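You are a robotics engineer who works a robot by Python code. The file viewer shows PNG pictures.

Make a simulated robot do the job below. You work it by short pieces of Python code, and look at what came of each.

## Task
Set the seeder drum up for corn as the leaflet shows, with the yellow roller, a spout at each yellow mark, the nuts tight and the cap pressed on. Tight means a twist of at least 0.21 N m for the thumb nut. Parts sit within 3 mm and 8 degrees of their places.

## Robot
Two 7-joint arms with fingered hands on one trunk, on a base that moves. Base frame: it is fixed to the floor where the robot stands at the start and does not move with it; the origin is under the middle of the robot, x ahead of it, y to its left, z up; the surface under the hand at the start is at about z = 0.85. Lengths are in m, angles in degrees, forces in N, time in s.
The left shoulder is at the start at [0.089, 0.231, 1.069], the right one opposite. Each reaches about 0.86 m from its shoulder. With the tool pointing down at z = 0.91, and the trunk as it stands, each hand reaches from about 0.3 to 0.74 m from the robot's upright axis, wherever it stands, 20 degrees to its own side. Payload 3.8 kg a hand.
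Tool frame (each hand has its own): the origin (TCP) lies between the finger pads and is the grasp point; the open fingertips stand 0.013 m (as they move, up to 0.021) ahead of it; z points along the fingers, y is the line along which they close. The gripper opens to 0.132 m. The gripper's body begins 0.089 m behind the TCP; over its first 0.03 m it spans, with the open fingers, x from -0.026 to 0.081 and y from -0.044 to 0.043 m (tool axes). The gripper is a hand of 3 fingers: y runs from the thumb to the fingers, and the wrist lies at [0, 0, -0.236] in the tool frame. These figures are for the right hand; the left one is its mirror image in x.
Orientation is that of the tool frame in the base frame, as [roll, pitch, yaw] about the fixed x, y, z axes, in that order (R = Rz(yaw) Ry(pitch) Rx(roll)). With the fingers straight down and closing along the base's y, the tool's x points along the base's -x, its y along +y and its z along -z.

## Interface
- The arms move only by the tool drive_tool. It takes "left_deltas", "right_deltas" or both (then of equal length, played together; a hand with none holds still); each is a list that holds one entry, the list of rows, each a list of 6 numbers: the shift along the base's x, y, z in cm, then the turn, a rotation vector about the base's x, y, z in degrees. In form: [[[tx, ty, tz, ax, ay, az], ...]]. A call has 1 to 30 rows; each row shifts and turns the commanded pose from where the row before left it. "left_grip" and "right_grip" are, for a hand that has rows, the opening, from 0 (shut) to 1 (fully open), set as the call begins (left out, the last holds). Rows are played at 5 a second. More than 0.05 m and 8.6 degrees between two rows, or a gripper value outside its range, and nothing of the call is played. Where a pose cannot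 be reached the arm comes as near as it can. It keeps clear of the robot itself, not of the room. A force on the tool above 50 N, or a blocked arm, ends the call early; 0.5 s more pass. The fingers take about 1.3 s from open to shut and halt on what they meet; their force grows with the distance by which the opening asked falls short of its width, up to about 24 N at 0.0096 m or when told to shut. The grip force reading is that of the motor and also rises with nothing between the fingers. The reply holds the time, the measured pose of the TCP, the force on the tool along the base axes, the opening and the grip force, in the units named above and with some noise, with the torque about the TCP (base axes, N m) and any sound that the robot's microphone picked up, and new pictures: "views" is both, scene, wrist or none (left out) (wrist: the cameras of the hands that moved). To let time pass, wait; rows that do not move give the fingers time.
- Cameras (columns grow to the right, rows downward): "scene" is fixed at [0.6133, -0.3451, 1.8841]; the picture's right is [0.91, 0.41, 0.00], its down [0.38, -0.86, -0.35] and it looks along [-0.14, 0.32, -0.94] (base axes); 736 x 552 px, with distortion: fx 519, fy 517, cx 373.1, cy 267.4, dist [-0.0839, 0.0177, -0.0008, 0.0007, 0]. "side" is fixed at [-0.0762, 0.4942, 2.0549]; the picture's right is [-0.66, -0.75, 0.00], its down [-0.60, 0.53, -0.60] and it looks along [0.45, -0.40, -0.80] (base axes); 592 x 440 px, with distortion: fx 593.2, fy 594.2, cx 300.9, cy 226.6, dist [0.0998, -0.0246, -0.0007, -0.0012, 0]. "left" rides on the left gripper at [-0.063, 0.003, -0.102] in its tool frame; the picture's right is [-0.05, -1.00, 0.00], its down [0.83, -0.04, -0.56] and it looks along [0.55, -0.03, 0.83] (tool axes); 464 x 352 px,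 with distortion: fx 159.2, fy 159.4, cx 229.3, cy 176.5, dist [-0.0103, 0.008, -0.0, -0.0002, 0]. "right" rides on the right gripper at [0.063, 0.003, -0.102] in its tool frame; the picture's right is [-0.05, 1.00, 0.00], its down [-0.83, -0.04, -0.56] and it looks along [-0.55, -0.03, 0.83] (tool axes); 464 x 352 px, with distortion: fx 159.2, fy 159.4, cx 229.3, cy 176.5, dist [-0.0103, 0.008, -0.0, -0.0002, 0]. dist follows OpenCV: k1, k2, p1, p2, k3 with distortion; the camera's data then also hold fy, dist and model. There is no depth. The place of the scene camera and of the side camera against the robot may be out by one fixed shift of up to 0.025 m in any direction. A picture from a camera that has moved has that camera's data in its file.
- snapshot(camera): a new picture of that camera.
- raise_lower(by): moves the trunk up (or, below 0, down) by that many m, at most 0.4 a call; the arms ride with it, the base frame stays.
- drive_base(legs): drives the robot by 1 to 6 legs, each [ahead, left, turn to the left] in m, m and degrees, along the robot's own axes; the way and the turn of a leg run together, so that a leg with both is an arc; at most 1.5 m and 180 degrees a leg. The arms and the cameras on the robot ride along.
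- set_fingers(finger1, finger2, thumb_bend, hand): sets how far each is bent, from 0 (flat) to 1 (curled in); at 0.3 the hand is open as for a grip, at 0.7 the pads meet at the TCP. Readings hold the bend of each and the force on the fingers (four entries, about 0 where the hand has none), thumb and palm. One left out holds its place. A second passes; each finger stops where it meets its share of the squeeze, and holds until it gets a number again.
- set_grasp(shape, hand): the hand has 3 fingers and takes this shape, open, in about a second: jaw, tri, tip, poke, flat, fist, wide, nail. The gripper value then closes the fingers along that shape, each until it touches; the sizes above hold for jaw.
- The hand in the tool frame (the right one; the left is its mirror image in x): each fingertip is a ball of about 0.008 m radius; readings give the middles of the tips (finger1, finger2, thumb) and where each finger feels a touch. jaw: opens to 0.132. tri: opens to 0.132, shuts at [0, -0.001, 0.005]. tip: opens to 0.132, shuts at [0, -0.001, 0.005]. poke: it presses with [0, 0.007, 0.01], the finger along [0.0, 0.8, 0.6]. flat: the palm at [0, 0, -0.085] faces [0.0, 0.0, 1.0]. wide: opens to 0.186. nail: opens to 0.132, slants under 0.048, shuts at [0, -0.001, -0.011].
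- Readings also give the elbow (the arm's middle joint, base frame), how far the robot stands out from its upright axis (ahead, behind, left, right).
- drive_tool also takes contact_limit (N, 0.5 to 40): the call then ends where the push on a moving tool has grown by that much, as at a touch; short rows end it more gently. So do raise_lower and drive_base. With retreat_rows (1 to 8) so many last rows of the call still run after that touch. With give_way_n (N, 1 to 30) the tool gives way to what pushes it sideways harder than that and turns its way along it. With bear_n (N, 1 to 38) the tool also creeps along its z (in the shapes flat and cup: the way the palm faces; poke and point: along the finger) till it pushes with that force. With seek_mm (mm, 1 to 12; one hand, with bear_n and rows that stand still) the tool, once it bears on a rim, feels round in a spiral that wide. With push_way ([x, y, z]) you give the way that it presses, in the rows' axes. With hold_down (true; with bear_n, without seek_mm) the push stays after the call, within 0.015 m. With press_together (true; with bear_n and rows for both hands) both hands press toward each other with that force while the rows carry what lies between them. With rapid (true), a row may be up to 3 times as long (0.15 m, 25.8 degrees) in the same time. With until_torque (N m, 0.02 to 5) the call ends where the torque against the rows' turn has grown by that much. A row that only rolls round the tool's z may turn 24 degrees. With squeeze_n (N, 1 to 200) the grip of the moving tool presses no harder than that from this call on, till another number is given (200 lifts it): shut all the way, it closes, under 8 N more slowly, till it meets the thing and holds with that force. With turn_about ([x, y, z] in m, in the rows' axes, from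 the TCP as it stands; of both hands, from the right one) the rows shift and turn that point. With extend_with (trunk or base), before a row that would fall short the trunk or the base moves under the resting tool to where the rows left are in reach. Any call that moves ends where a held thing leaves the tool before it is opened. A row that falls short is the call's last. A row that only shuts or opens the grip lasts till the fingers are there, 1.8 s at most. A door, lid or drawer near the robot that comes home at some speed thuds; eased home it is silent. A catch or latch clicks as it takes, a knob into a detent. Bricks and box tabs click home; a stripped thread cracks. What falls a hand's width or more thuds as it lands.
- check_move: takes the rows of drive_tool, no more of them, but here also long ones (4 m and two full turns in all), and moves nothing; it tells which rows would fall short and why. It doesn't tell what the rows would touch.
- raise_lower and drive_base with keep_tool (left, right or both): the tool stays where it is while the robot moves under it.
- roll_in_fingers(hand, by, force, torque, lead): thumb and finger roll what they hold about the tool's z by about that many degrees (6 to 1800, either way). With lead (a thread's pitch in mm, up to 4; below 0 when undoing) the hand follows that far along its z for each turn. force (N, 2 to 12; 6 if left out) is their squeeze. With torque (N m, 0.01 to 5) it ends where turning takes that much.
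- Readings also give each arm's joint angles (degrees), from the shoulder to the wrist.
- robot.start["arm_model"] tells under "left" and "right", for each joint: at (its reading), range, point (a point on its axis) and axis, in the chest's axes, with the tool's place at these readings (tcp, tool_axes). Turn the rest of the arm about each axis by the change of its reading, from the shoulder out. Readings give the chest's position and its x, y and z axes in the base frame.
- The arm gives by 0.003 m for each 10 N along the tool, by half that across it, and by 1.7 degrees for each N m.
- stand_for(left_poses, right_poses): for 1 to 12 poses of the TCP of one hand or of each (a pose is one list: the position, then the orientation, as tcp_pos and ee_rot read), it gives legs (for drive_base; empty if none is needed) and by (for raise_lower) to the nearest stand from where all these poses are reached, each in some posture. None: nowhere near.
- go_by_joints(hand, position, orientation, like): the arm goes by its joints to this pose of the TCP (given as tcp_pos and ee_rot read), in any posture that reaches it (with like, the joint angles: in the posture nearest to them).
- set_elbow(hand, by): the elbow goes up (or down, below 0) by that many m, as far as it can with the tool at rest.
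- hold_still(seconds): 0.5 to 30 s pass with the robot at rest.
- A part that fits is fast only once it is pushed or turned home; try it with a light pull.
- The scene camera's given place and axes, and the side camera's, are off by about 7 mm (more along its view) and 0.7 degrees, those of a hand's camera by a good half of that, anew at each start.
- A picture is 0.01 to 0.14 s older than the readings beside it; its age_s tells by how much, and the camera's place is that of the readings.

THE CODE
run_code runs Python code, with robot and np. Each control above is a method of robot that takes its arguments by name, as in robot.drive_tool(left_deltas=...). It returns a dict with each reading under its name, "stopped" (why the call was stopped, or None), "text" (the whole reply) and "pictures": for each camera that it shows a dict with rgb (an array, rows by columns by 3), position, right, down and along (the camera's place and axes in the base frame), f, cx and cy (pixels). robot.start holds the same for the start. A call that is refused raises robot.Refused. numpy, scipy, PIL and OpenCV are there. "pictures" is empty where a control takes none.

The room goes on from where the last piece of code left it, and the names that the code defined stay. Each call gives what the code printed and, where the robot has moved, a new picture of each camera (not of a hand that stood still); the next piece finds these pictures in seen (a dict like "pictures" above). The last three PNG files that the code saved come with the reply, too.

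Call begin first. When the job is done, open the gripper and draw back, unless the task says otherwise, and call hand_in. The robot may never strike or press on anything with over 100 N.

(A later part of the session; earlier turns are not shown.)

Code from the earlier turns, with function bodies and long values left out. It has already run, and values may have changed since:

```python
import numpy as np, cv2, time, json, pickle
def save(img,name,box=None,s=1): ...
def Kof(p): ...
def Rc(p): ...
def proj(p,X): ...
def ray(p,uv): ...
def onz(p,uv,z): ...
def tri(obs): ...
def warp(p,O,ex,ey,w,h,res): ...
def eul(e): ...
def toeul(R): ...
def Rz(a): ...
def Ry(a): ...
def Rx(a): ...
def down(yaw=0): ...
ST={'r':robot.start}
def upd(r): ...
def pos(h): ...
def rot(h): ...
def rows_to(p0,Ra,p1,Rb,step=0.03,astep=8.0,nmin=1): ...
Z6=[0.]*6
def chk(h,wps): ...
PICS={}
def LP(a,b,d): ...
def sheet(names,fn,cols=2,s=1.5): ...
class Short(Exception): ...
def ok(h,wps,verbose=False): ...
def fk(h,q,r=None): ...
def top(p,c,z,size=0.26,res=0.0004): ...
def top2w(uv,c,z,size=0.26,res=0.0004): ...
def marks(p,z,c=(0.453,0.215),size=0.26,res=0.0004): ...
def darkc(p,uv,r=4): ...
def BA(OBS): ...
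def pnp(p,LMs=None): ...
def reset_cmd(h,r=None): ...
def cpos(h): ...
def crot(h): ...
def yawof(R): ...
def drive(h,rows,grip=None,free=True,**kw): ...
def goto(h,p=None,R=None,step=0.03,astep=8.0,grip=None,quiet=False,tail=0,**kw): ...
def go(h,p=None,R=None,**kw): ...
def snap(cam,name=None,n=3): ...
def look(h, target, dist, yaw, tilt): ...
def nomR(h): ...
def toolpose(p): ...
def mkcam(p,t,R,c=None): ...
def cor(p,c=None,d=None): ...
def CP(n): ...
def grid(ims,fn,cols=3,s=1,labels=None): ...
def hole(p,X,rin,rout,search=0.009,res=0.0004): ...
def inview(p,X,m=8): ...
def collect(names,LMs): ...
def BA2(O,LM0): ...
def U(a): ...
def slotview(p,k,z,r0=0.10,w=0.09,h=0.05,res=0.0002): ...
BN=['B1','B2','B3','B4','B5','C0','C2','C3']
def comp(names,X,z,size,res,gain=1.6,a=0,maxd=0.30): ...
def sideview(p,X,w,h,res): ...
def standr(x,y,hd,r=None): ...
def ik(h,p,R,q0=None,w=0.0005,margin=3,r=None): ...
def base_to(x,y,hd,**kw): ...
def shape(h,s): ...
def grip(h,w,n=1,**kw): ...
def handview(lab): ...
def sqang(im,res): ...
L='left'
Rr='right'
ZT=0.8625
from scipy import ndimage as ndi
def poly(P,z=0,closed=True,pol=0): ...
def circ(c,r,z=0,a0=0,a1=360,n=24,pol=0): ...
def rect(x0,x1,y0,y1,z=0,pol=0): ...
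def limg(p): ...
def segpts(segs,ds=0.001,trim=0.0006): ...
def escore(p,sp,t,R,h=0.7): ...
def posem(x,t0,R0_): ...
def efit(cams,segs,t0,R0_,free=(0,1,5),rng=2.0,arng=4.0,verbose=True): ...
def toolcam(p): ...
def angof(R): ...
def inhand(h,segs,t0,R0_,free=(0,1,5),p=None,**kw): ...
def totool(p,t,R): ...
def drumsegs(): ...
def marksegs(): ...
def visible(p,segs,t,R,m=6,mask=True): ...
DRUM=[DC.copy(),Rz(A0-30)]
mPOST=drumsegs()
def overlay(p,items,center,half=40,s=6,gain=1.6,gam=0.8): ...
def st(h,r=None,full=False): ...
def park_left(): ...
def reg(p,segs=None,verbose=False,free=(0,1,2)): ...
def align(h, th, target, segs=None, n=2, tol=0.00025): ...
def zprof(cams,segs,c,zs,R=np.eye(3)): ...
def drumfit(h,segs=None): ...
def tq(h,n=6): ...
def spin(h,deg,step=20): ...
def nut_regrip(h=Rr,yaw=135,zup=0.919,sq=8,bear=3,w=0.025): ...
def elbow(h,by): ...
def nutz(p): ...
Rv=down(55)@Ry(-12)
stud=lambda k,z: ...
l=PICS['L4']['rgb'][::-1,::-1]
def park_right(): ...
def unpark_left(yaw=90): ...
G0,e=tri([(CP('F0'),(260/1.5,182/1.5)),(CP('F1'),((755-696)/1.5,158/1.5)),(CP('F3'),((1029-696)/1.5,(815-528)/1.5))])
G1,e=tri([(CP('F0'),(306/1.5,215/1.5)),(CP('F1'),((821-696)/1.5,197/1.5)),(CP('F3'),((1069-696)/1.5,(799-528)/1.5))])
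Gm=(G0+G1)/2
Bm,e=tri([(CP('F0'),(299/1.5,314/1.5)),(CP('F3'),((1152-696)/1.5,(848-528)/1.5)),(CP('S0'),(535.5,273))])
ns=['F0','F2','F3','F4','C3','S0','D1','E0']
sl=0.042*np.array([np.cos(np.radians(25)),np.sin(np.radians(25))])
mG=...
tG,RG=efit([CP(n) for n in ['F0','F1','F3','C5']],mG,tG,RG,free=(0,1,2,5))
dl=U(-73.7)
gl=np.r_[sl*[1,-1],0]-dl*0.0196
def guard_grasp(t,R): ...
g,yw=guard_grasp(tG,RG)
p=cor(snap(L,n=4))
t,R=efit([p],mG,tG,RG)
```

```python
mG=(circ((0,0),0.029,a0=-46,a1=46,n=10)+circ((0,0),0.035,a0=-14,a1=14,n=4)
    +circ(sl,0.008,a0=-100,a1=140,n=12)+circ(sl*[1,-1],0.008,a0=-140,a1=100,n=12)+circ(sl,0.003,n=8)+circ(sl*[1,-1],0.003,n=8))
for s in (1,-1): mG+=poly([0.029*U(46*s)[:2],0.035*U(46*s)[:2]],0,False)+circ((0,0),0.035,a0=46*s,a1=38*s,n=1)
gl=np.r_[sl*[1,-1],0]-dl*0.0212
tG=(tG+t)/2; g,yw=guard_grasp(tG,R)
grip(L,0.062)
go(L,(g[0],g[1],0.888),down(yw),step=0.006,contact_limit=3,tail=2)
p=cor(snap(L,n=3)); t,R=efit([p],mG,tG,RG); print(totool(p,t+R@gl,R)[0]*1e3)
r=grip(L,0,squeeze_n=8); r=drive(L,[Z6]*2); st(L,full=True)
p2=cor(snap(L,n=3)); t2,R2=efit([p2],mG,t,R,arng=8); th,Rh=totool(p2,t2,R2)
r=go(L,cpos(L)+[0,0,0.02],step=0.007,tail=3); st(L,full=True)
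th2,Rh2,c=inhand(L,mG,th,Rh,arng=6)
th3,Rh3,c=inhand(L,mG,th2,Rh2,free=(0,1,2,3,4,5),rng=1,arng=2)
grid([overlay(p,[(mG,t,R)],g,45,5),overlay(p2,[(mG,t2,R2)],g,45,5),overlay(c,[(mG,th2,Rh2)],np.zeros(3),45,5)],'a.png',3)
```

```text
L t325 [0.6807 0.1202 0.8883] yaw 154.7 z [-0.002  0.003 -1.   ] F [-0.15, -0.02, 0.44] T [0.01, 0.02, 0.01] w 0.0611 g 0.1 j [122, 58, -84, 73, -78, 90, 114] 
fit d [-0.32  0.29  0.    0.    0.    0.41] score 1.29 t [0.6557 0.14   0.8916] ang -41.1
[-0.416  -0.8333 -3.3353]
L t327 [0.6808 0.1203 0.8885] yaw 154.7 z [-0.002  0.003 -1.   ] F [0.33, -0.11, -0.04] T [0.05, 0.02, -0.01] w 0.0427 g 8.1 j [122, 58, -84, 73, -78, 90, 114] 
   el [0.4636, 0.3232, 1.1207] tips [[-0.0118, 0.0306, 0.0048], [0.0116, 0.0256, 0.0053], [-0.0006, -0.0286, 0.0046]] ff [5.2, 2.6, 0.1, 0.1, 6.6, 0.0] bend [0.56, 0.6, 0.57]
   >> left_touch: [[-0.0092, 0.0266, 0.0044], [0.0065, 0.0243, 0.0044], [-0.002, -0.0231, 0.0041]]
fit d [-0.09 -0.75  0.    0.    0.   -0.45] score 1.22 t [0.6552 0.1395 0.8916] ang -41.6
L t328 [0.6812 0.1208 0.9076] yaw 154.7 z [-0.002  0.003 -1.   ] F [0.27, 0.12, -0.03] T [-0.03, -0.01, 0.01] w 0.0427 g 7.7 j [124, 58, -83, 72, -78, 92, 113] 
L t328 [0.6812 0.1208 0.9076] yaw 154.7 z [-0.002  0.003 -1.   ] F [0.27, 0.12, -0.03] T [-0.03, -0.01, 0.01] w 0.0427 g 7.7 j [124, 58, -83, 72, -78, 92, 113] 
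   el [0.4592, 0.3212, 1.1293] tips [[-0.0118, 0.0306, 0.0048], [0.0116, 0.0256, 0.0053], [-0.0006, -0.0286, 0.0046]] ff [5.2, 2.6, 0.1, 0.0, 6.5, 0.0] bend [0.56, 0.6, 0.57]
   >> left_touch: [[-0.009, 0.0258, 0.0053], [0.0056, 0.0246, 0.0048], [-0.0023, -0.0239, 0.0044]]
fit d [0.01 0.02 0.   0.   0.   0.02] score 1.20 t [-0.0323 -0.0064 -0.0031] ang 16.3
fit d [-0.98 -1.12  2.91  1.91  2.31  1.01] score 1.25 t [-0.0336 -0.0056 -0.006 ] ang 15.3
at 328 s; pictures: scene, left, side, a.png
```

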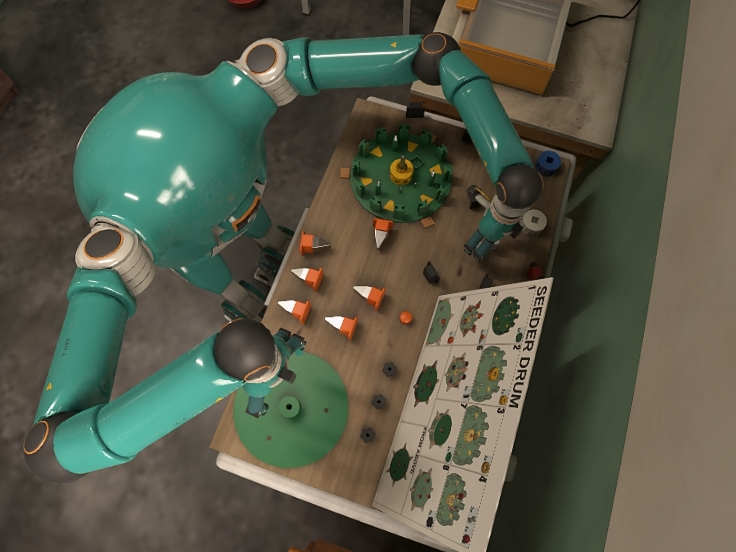

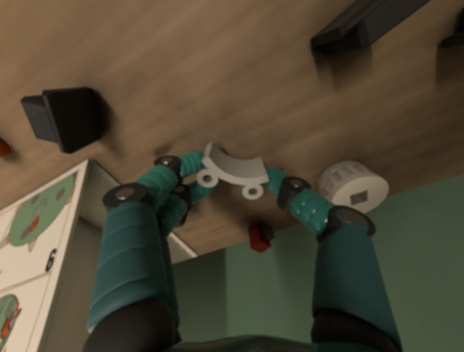

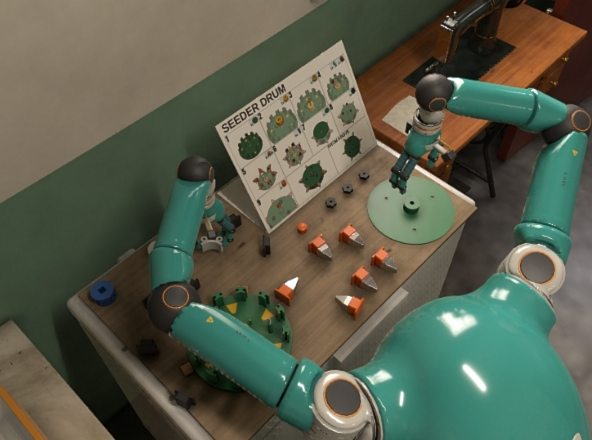

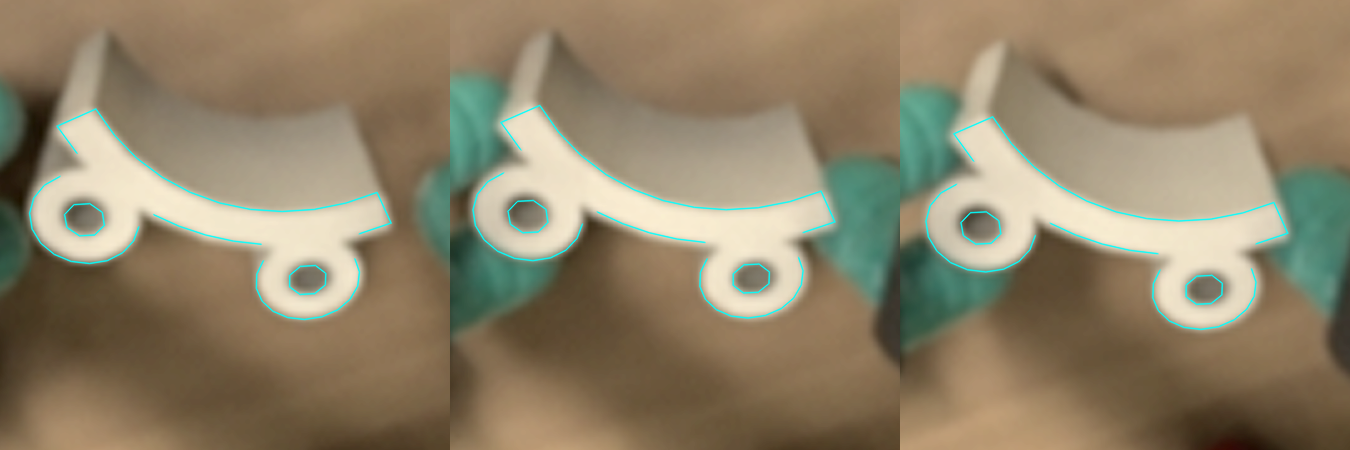

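```python
def toolfor(th,Rh,tw,Rw):
    R=Rw@Rh.T; R=down(yawof(R)); return np.asarray(tw)-R@th,R
def align(h,th,target,segs=None,n=2,tol=0.0003,gain=0.7):
    for i in range(n+1):
        p=reg(snap(h,n=3),segs); T=p['T']; e=np.asarray(target)[:2]-(T[0]+T[1]@th)[:2]
        print('align err mm',(e*1e3).round(2),'z %.4f'%(T[0]+T[1]@th)[2],'reg',(p['d'][:3]*1e3).round(1),'cmd-true',((cpos(h)-T[0])*1e3).round(1))
        if np.linalg.norm(e)<tol or i==n: break
        drive(h,[[e[0]*100*gain,e[1]*100*gain,0,0,0,0],Z6,Z6],free=False)
    return p
Rw=Rz(-45.35); th,Rh=th2,Rh2
pt,Rt=toolfor(th,Rh,np.r_[DRUM[0][:2],0.945],Rw); print(pt,yawof(Rt))
go(L,np.r_[cpos(L)[:2],0.985],step=0.02)
go(L,np.r_[pt[:2],0.985],Rt,step=0.025)
go(L,pt,Rt,step=0.01,tail=2)
th,Rh,c=inhand(L,mG,th,Rh,rng=1,arng=2)
pt,Rt=toolfor(th,Rh,np.r_[DRUM[0][:2],0.926],Rw)
go(L,pt,Rt,step=0.005,contact_limit=3,tail=2)
mid=np.r_[sl[0],0,0]
p=align(L,th+Rh@mid,DRUM[0]+Rw@mid,n=2); T=p['T']; print(angof(T[1]@Rh))
PINS=circ(sl,0.0025,0,n=8)+circ(sl*[1,-1],0.0025,0,n=8)+circ(sl,0.0025,0.019,n=8)+circ(sl*[1,-1],0.0025,0.019,n=8)
save(overlay(p,[(mG,T[0]+T[1]@th,T[1]@Rh),(PINS,DRUM[0],Rw),(mPOST,*DRUM)],T[0]-[0,0,0.02],70,8),'a.png')
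```

```text
[0.4783 0.1925 0.9419] 150.94702243678546
L t329 [0.6814 0.1186 0.9847] yaw 154.7 z [-0.002  0.003 -1.   ] F [0.0, 0.2, -0.6] T [-0.01, 0.01, 0.0] w 0.0427 g 8.0 j [130, 57, -81, 66, -76, 101, 111] 
L t332 [0.4766 0.1934 0.986 ] yaw 150.9 z [ 0.001 -0.002 -1.   ] F [-0.4, 0.3, 0.0] T [-0.03, 0.0, 0.0] w 0.0409 g 8.5 j [134, 90, -78, 122, -63, 97, 131] 
L t333 [0.478  0.1918 0.9434] yaw 150.9 z [-0.003 -0.002 -1.   ] F [-0.14, -0.28, -0.27] T [0.01, -0.01, 0.01] w 0.0407 g 8.0 j [129, 91, -80, 125, -68, 92, 131] 
fit d [-0.05 -0.27  0.    0.    0.    0.55] score 1.46 t [-0.0324 -0.0061 -0.0031] ang 15.7
L t334 [0.4769 0.1927 0.9221] yaw 150.4 z [-0.002  0.001 -1.   ] F [0.45, -0.39, 0.21] T [0.04, 0.03, -0.02] w 0.0407 g 7.9 j [126, 91, -80, 127, -70, 89, 131] 
align err mm [1.11 0.87] z 0.9261 reg [-0.5 -0.6  0.3] cmd-true [ 1.   0.9 -0.1]
align err mm [-0.04  0.29] z 0.9260 reg [-0.5 -0.7 -0.2] cmd-true [0.6 0.9 0. ]
-45.302190953891
at 335 s; pictures: scene, left, side, a.png
```

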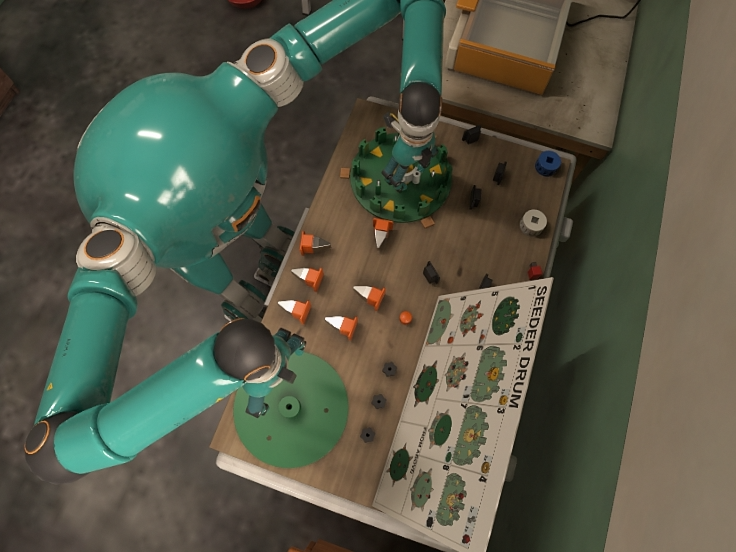

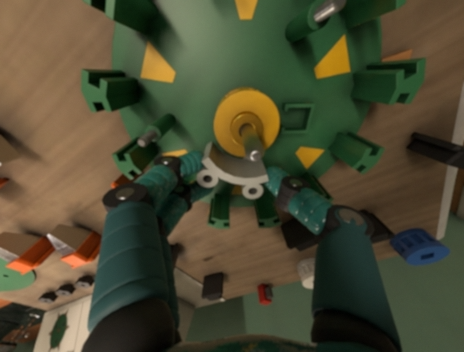

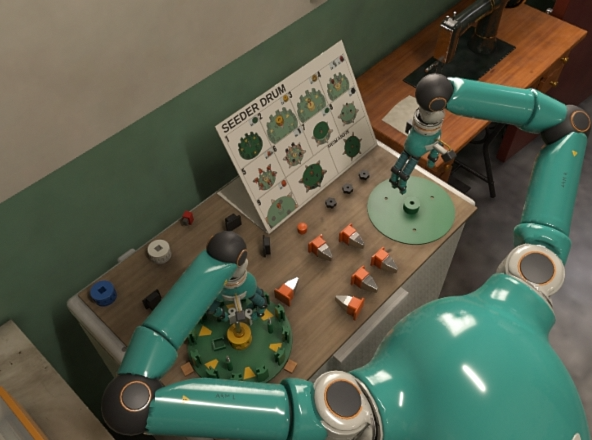

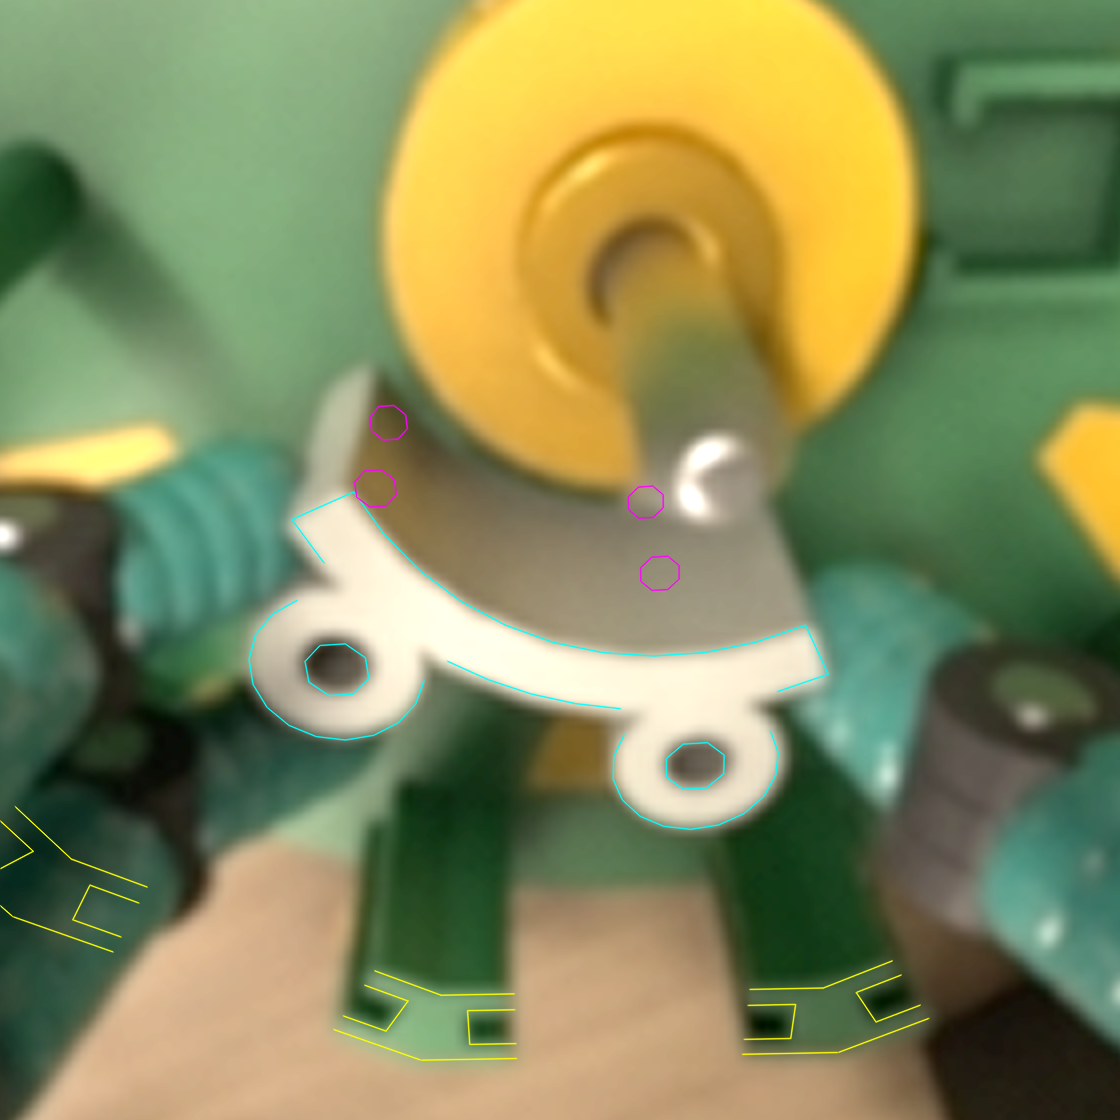

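```python
r=go(L,cpos(L)-[0,0,0.028],step=0.002,contact_limit=3,tail=2); st(L,full=True)
th4,Rh4,c=inhand(L,mG,th,Rh,rng=1,arng=2)
p=reg(snap(L)); T=p['T']; print((T[0]+T[1]@th4-DRUM[0])*1e3)
```

```text
L t339 [0.4791 0.1919 0.895 ] yaw 150.4 z [-0.002  0.001 -1.   ] F [2.02, 0.61, 2.1] T [-0.03, 0.01, 0.0] w 0.0407 g 7.7 j [123, 90, -81, 128, -74, 86, 132] STOP: stopped in row 17 (left hand): the force on the tool changed by as much as was asked; the commanded pose now l
L t339 [0.4791 0.1919 0.895 ] yaw 150.4 z [-0.002  0.001 -1.   ] F [2.02, 0.61, 2.1] T [-0.03, 0.01, 0.0] w 0.0407 g 7.7 j [123, 90, -81, 128, -74, 86, 132] STOP: stopped in row 17 (left hand): the force on the tool changed by as much as was asked; the commanded pose now l
   el [0.358, 0.4642, 1.1446] tips [[-0.0119, 0.03, 0.0048], [0.0122, 0.0247, 0.005], [-0.0002, -0.0301, 0.004]] ff [6.1, 2.8, 0.0, 0.0, 6.9, 0.0] bend [0.57, 0.59, 0.58]
   >> left_touch: [[-0.0095, 0.0261, 0.0049], [0.0054, 0.0238, 0.0045], [-0.0023, -0.0228, 0.0038]]
fit d [ 0.05  0.07  0.    0.    0.   -0.27] score 1.42 t [-0.0324 -0.0062 -0.0031] ang 16.0
[ 0.5105 -0.3136 29.0033]
at 339 s; pictures: scene, left, side
```

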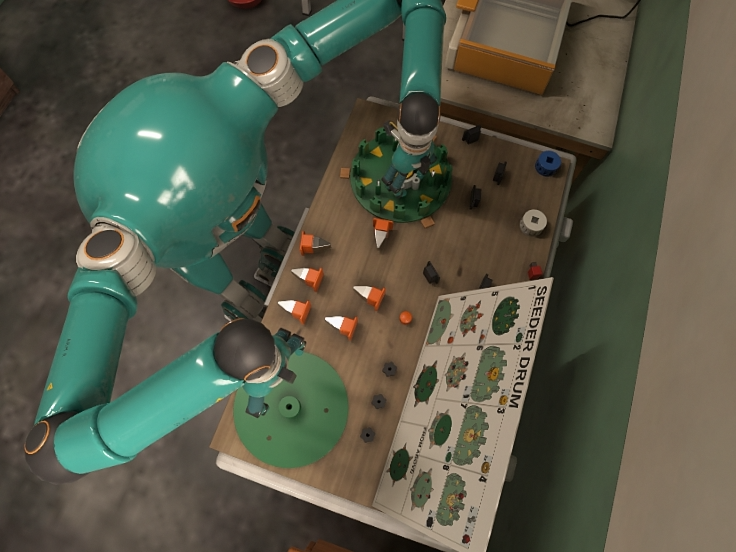

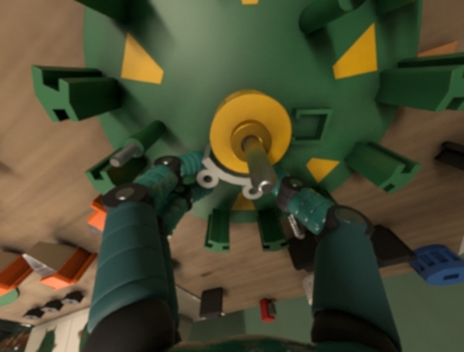

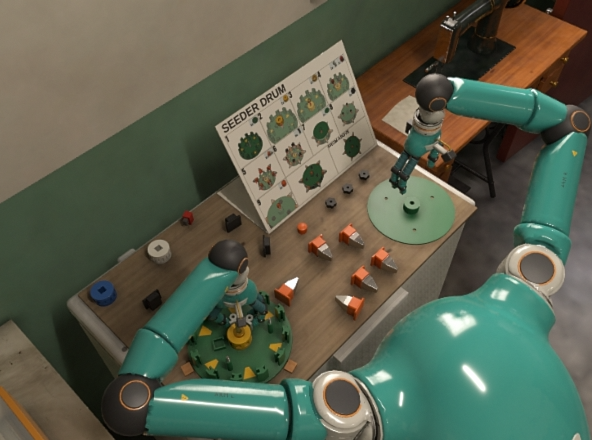

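```python
grip(L,0.055); st(L,full=True)
go(L,np.r_[cpos(L)[:2],0.98],step=0.008,contact_limit=3,tail=2)
p=reg(snap(L,'G1')); ps=cor(snap('scene',n=4))
t,R=efit([p,ps],mG,DRUM[0]+[0,0,0.03],Rw,free=(0,1,2,5),rng=1,arng=1)
grid([overlay(p,[(mG,t,R)],t,45,6),overlay(ps,[(mG,t,R)],t,30,9)],'a.png',2)
```

```text
L t340 [0.4789 0.1919 0.8946] yaw 150.4 z [-0.002  0.001 -1.   ] F [0.27, 0.09, 0.5] T [0.0, -0.04, 0.04] w 0.0552 g 0.0 j [123, 90, -81, 128, -74, 86, 132] 
   el [0.358, 0.4642, 1.1446] tips [[-0.012, 0.0367, 0.0046], [0.0121, 0.0349, 0.0056], [0.0, -0.0361, 0.0044]] ff [0.0, 0.1, 0.1, 0.0, 0.0, 0.0] bend [0.53, 0.53, 0.54]
L t344 [0.4783 0.193  0.9797] yaw 150.4 z [-0.002  0.001 -1.   ] F [-0.09, 0.16, 0.11] T [-0.02, -0.01, 0.02] w 0.0554 g 0.1 j [130, 90, -75, 122, -64, 97, 130] 
fit d [-0.13  0.06  0.52  0.    0.   -0.18] score 1.89 t [0.4532 0.2138 0.9005] ang -45.5
at 344 s; pictures: scene, left, side, a.png
```

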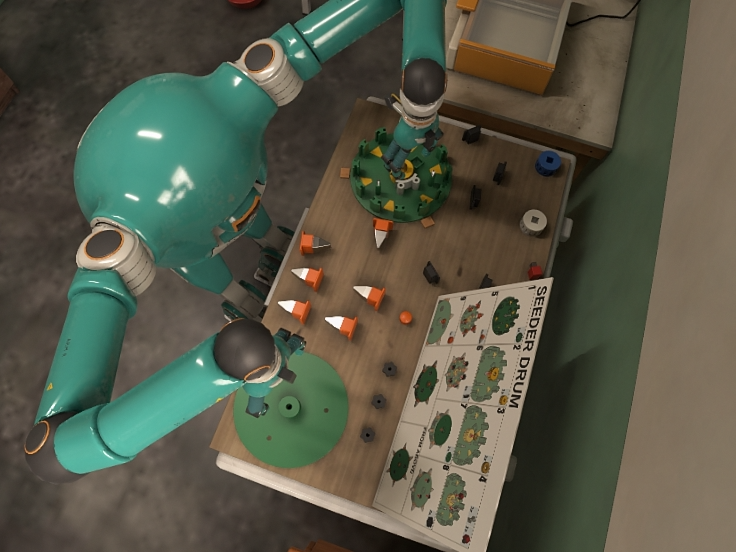

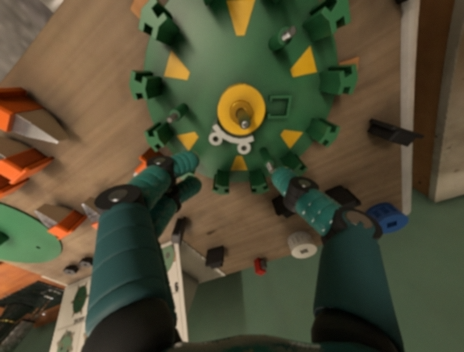

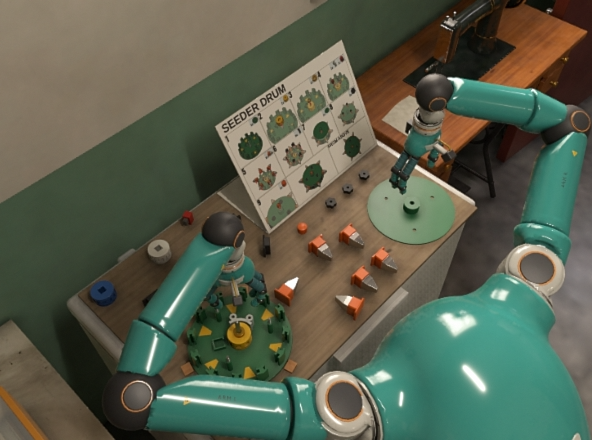

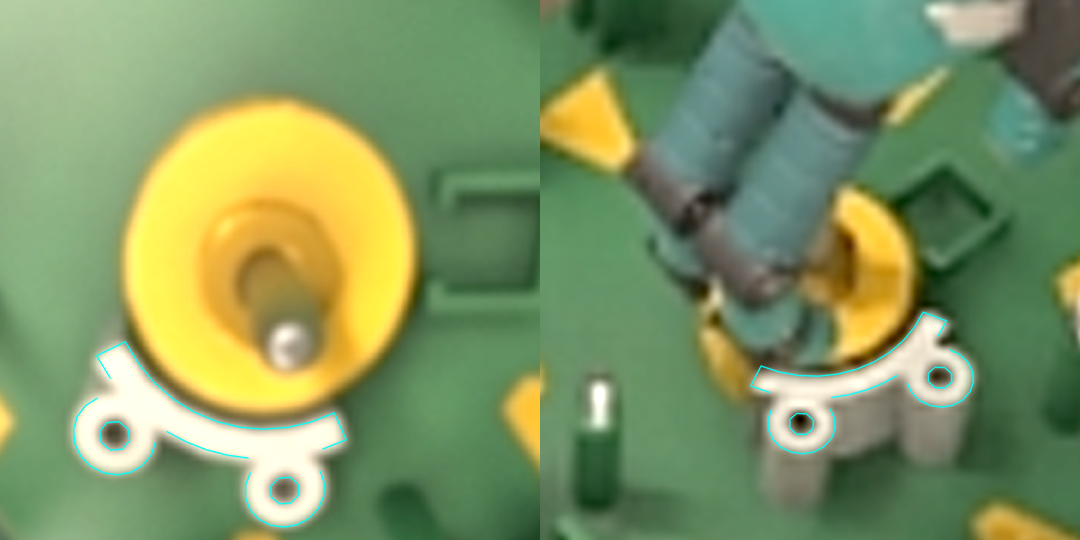

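```python
def plane(p,a,b):
    n=np.cross(ray(p,a),ray(p,b)); n/=np.linalg.norm(n); return n,n@p['position']
def boundary(p,pts,vert):
    g=p['rgb'].astype(float); s=g[...,0]-g[...,1]; out=[]
    for (u,v) in pts:
        if vert: seg=s[v-20:v+20,u]; d=np.abs(np.diff(ndi.gaussian_filter1d(seg,1))); out.append((u,v-20+d.argmax()+.5))
        else: seg=s[v,u-20:u+20]; d=np.abs(np.diff(ndi.gaussian_filter1d(seg,1))); out.append((u-20+d.argmax()+.5,v))
    return out
a=boundary(CP('S0'),[(682,40),(612,500)],False); b=boundary(CP('D1'),[(30,247),(330,66)],True); print(a,b)
n1,d1=plane(CP('S0'),*a); n2,d2=plane(CP('D1'),*b)
for y in (0.3,0.1,-0.2): print(np.linalg.solve(np.array([n1,n2,[0,1,0]]),[d1,d2,y]))
go(L,(0.52,0.27,1.0),down(120))
base_to(0.045,0.0,-22)
```

```text
[(np.float64(685.5), 40), (np.float64(613.5), 500)] [(30, np.float64(249.5)), (330, np.float64(82.5))]
[1.087  0.3    0.7294]
[1.1271 0.1    0.6762]
[ 1.1872 -0.2     0.5965]
L t345 [0.5216 0.2704 1.0019] yaw 120.0 z [-0.004 -0.007 -1.   ] F [-0.2, 0.0, -0.2] T [0.03, 0.02, 0.0] w 0.0554 g 0.0 j [126, 96, -71, 110, -67, 103, 83] 
[0.0431, 0.0038, -15.8] [0.0887, -0.012, 1.0491] stopped in leg 1: the robot was blocked (the scanner: something stands in the base's way); the commanded pose is now the measured one
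L t350 [0.5581 0.1949 1.0003] yaw 111.4 z [-0.003 -0.003 -1.   ] F [-0.18, 0.36, 0.07] T [0.04, 0.01, 0.01] w 0.0554 g 0.1 j [126, 96, -71, 110, -67, 103, 83] 
   >> stops so far: 1
R t350 [ 0.3925 -0.3557  1.0292] yaw -8.7 z [ 0.002 -0.    -1.   ] F [0.36, -0.21, -0.18] T [0.02, 0.0, 0.01] w 0.0885 g 0.0 j [130, 86, -67, 112, 117, -106, -37] 
   >> stops so far: 1
at 350 s; pictures: scene, right, left, side
```

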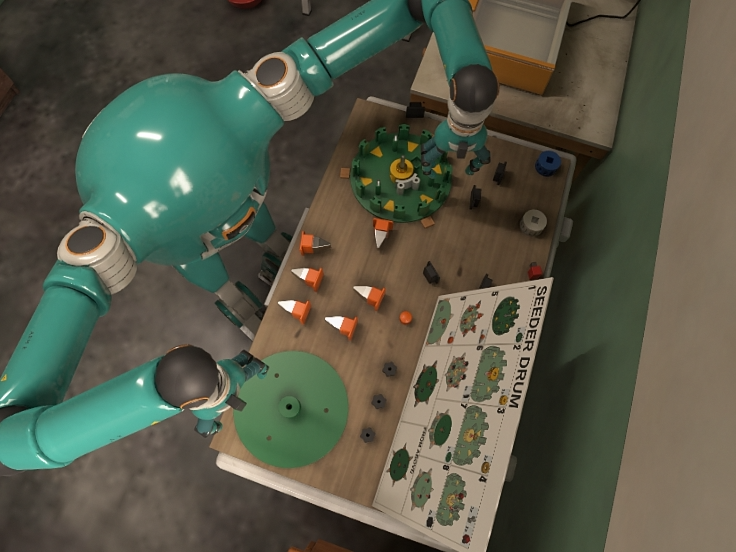

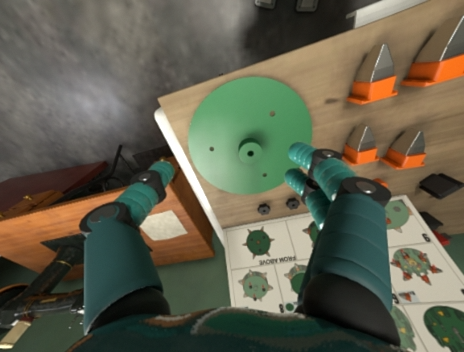

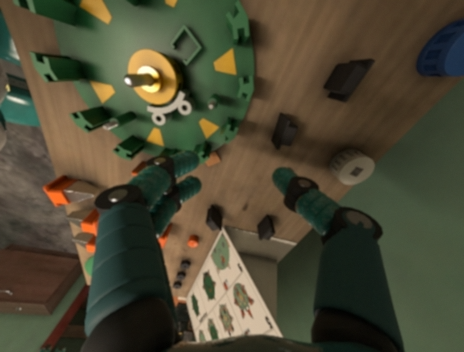

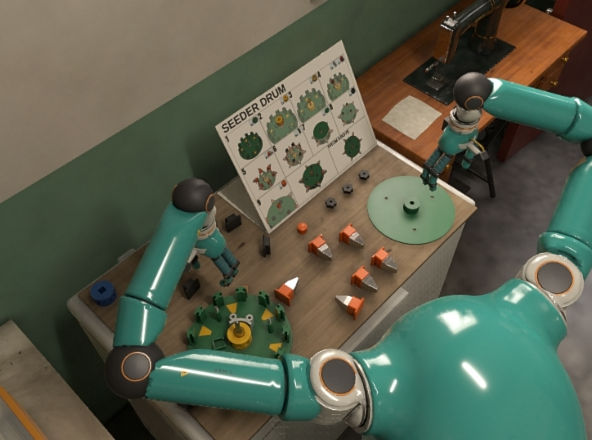

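```python
print(np.cross(n1,[0,0,1]),np.cross(n2,[0,0,1]))
c_=boundary(CP('L1'),[(20,255),(440,245)],True); print(c_)
n3,d3=plane(CP('L1'),*c_); print(np.cross(n3,[0,0,1]))
for y in (0.1,-0.2): print(np.linalg.solve(np.array([n1,n3,[0,1,0]]),[d1,d3,y]),np.linalg.solve(np.array([n2,n3,[0,1,0]]),[d2,d3,y]))
for X in [(0.797,0.107,0.895),(0.797,0.107,0.93)]:
    ok(L,[((0.72,0.13,0.96),down(120)),(X,down(120))],True); print(ik(L,np.array(X),down(120)))
```

```text
[-0.0735  0.9095  0.    ] [ 0.0261  0.7486 -0.    ]
[(20, np.float64(255.5)), (440, np.float64(245.5))]
[ 0.0063 -0.0717  0.    ]
[0.9359 0.1    1.1013] [0.7384 0.1    1.1155]
[ 0.9601 -0.2     1.1014] [ 0.7254 -0.2     1.1183]
every row is in reach
(array([121.0872,  49.7162, -82.7712,  33.1225, -81.0325,  94.5664,  55.959 ]), np.float64(0.000411830449470957))
every row is in reach
(array([124.7089,  47.7603, -83.2588,  27.454 , -81.1387,  98.1981,  53.1191]), np.float64(0.0005976692996374963))
at 350 s; pictures: scene, side
```

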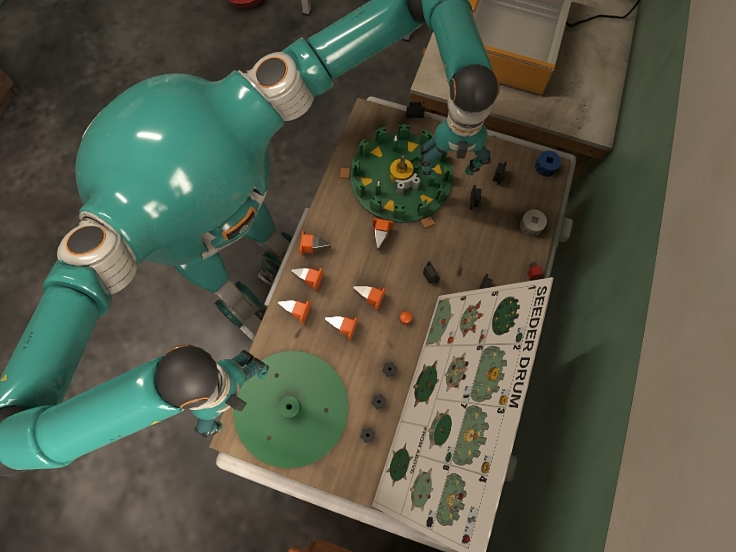

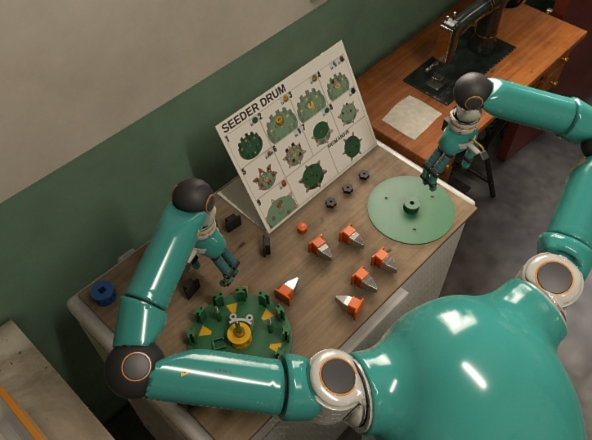

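```python
grip(L,0.04)
go(L,(0.72,0.14,0.96),down(120))
ps_=[]
for X,yw in [((0.785,0.125,0.935),120),((0.78,0.107,0.935),175),((0.797,0.107,0.925),120)]:
    go(L,X,down(yw),step=0.015,tail=2,contact_limit=5); ps_.append(cor(snap(L,'J%d'%len(ps_),n=5)))
mB=rect(-.009,.009,-.009,.009)
tB,RB=efit(ps_+[CP('S0'),CP('F3')],mB,np.array([0.797,0.107,0.896]),Rz(-60),free=(0,1,2,5),rng=4,arng=5)
grid([overlay(a,[(mB,tB,RB),(rect(-.009,.009,-.009,.009,ZT-tB[2]),tB,RB)],tB-[0,0,.012],32,7,2.2) for a in ps_]+[np.clip(top(a,tB,tB[2],0.0448,0.0001)*2.2,0,255).astype(np.uint8)[:448,:448] if False else cv2.resize(np.clip(top(a,tB,tB[2],0.045,0.0001)*2.2,0,255).astype(np.uint8),(448,448)) for a in ps_],'a.png',3)
```

```text
L t352 [0.717  0.1397 0.9589] yaw 119.9 z [ 0.001 -0.002 -1.   ] F [-0.2, -0.1, -0.6] T [-0.01, 0.01, -0.02] w 0.0398 g 0.1 j [124, 71, -78, 70, -79, 100, 74] 
   >> stops so far: 1
L t356 [0.786  0.1237 0.9348] yaw 120.0 z [ 0.007 -0.004 -1.   ] F [0.05, 0.07, -0.12] T [0.02, 0.0, -0.02] w 0.0398 g 0.0 j [124, 55, -80, 39, -83, 99, 58] 
   >> stops so far: 1
L t358 [0.7806 0.1071 0.9361] yaw 175.5 z [ 0.001 -0.004 -1.   ] F [-0.12, -0.13, 0.01] T [0.02, 0.02, -0.01] w 0.0398 g 0.1 j [124, 54, -80, 41, -82, 99, 116] 
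   >> stops so far: 1
L t360 [0.7982 0.1075 0.9247] yaw 120.1 z [ 0.002  0.003 -1.   ] F [0.34, 0.13, 0.15] T [0.01, 0.01, 0.01] w 0.0398 g 0.0 j [124, 47, -80, 27, -85, 99, 53] 
   >> stops so far: 1
fit d [-3.62 -2.29 -1.95  0.    0.    0.93] score 0.82 t [0.7932 0.109  0.8941] ang -59.1
at 360 s; pictures: scene, left, side, a.png
```

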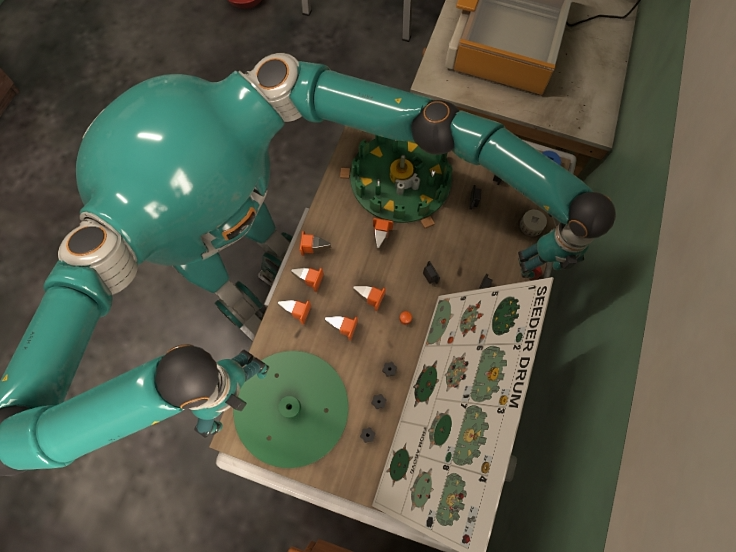

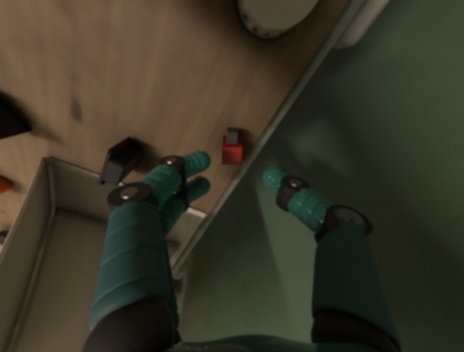

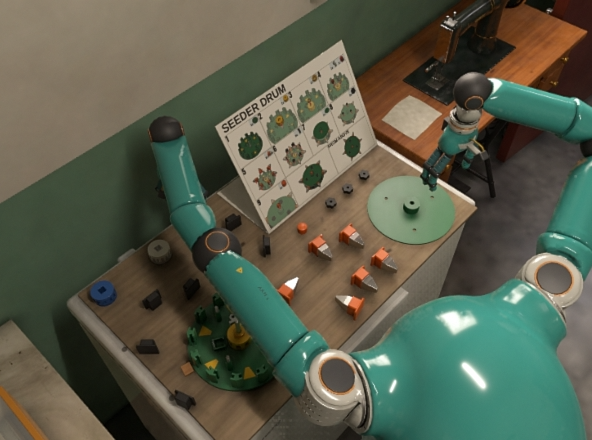

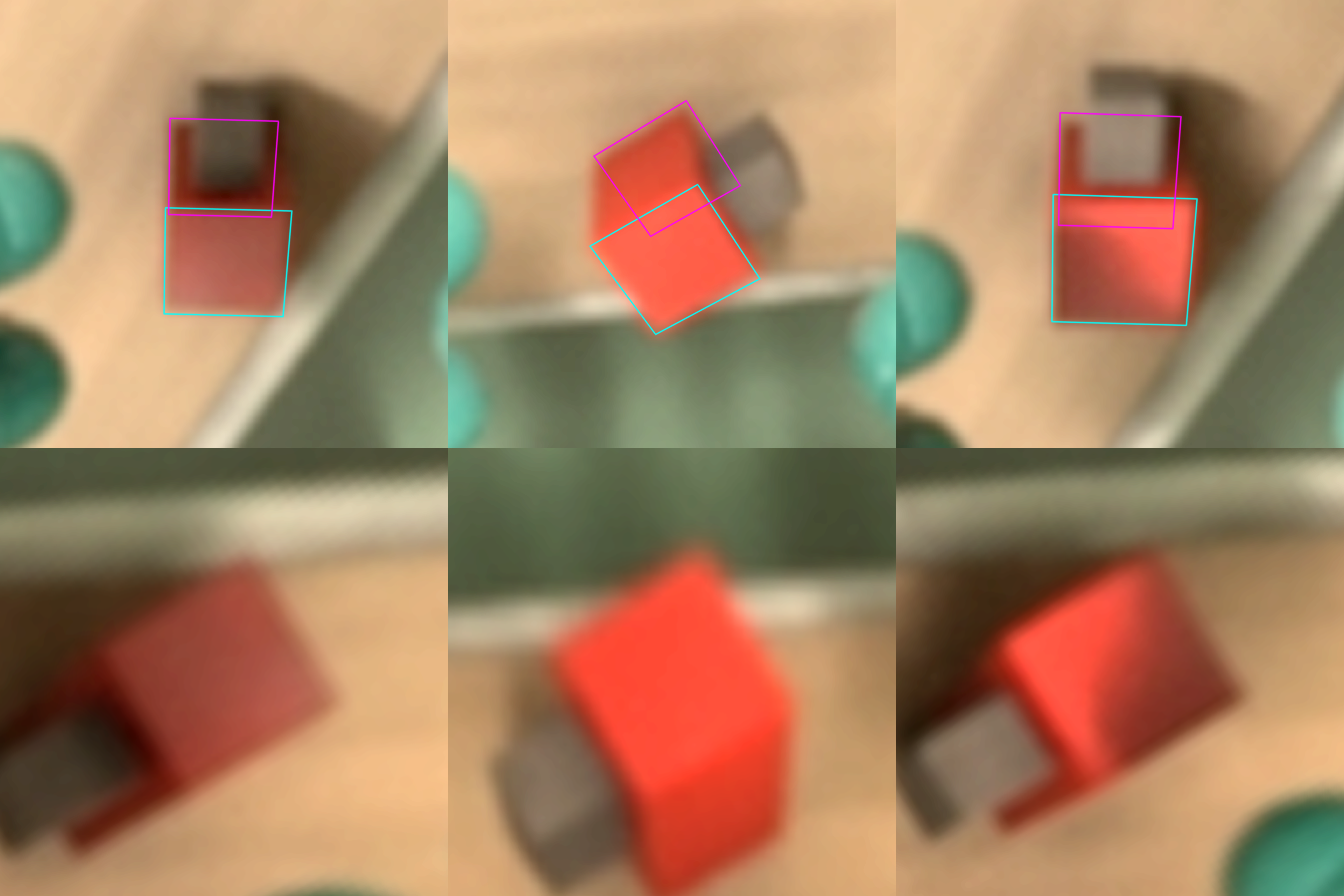

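```python
ims=[]
for z in (0.878,0.880,0.882):
    im=comp(BN,DRUM[0]+U(64.65)*0.045,z,0.04,0.0001,2.2,64.65)
    for d in (-0.0095,0.0095): 
        u=int(199.5+d/0.0001); cv2.line(im,(u,0),(u,400),(255,0,0),1); cv2.line(im,(0,u),(400,u),(255,0,0),1)
    ims.append(im)
grid(ims,'b.png',3)
yw=angof(RB)+180; Rt=down(yw); g=tB-Rt[:,1]*(-0.0003)
go(L,(g[0],g[1],0.91),Rt,step=0.01,tail=2)
p=cor(snap(L)); t,R=efit([p],mB,tB,RB); e=totool(p,t,R)[0]; print(e*1e3)
d=t-p['T'][0]; go(L,np.r_[cpos(L)[:2]+d[:2]*0.7,0.890],Rt,step=0.005,contact_limit=3,tail=2)
p=cor(snap(L)); t,R=efit([p],mB,tB,RB); print(totool(p,t,R)[0]*1e3)
r=grip(L,0,squeeze_n=7); r=drive(L,[Z6]*2); st(L,full=True)
p2=cor(snap(L,n=3)); t2,R2=efit([p2],mB,t,R,arng=8); th,Rh=totool(p2,t2,R2); print(th)
grid([overlay(p,[(mB,t,R)],g,40,6,2.2),overlay(p2,[(mB,t2,R2)],g,40,6,2.2)],'a.png',2)
```

```text
L t361 [0.7949 0.1103 0.9114] yaw 121.1 z [-0.002  0.007 -1.   ] F [-0.26, 0.12, -0.17] T [0.01, -0.01, 0.0] w 0.0398 g 0.1 j [122, 50, -79, 33, -84, 97, 57] 
   >> stops so far: 1
fit d [ 0.44  0.37  0.    0.    0.   -0.73] score 0.69 t [0.7937 0.1088 0.8941] ang -59.8
[ 0.4845  0.8286 16.8162]
L t362 [0.7931 0.1066 0.8911] yaw 121.1 z [-0.004  0.006 -1.   ] F [-0.03, 0.05, 0.38] T [0.02, -0.06, -0.02] w 0.0398 g 0.1 j [120, 51, -79, 36, -84, 95, 59] 
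   >> stops so far: 1
fit d [-0.03  0.99  0.    0.    0.    4.27] score 0.75 t [0.794  0.1095 0.8941] ang -54.8
[-1.3082 -1.4495 -3.4317]
L t364 [0.793  0.1066 0.8911] yaw 121.1 z [-0.004  0.006 -1.   ] F [-0.08, 0.06, -0.09] T [0.0, 0.01, 0.0] w 0.0123 g 6.8 j [120, 51, -79, 36, -84, 96, 59] 
   el [0.5185, 0.2178, 1.0963] tips [[-0.0121, 0.0171, 0.0044], [0.0114, 0.0119, 0.0033], [-0.0003, -0.0125, 0.0029]] ff [5.0, 1.1, 0.0, 0.0, 5.6, 0.0] bend [0.65, 0.68, 0.67]
   >> left_touch: [[-0.0099, 0.0113, 0.0048], [0.0049, 0.011, 0.0038], [-0.0017, -0.0052, 0.0043]]
   >> stops so far: 1
fit d [ -1.62  -5.53   0.     0.     0.   -19.09] score 0.84 t [0.7886 0.1077 0.8941] ang -73.9
[-0.0025  0.0042 -0.0034]
at 364 s; pictures: scene, left, side, b.png, a.png
```

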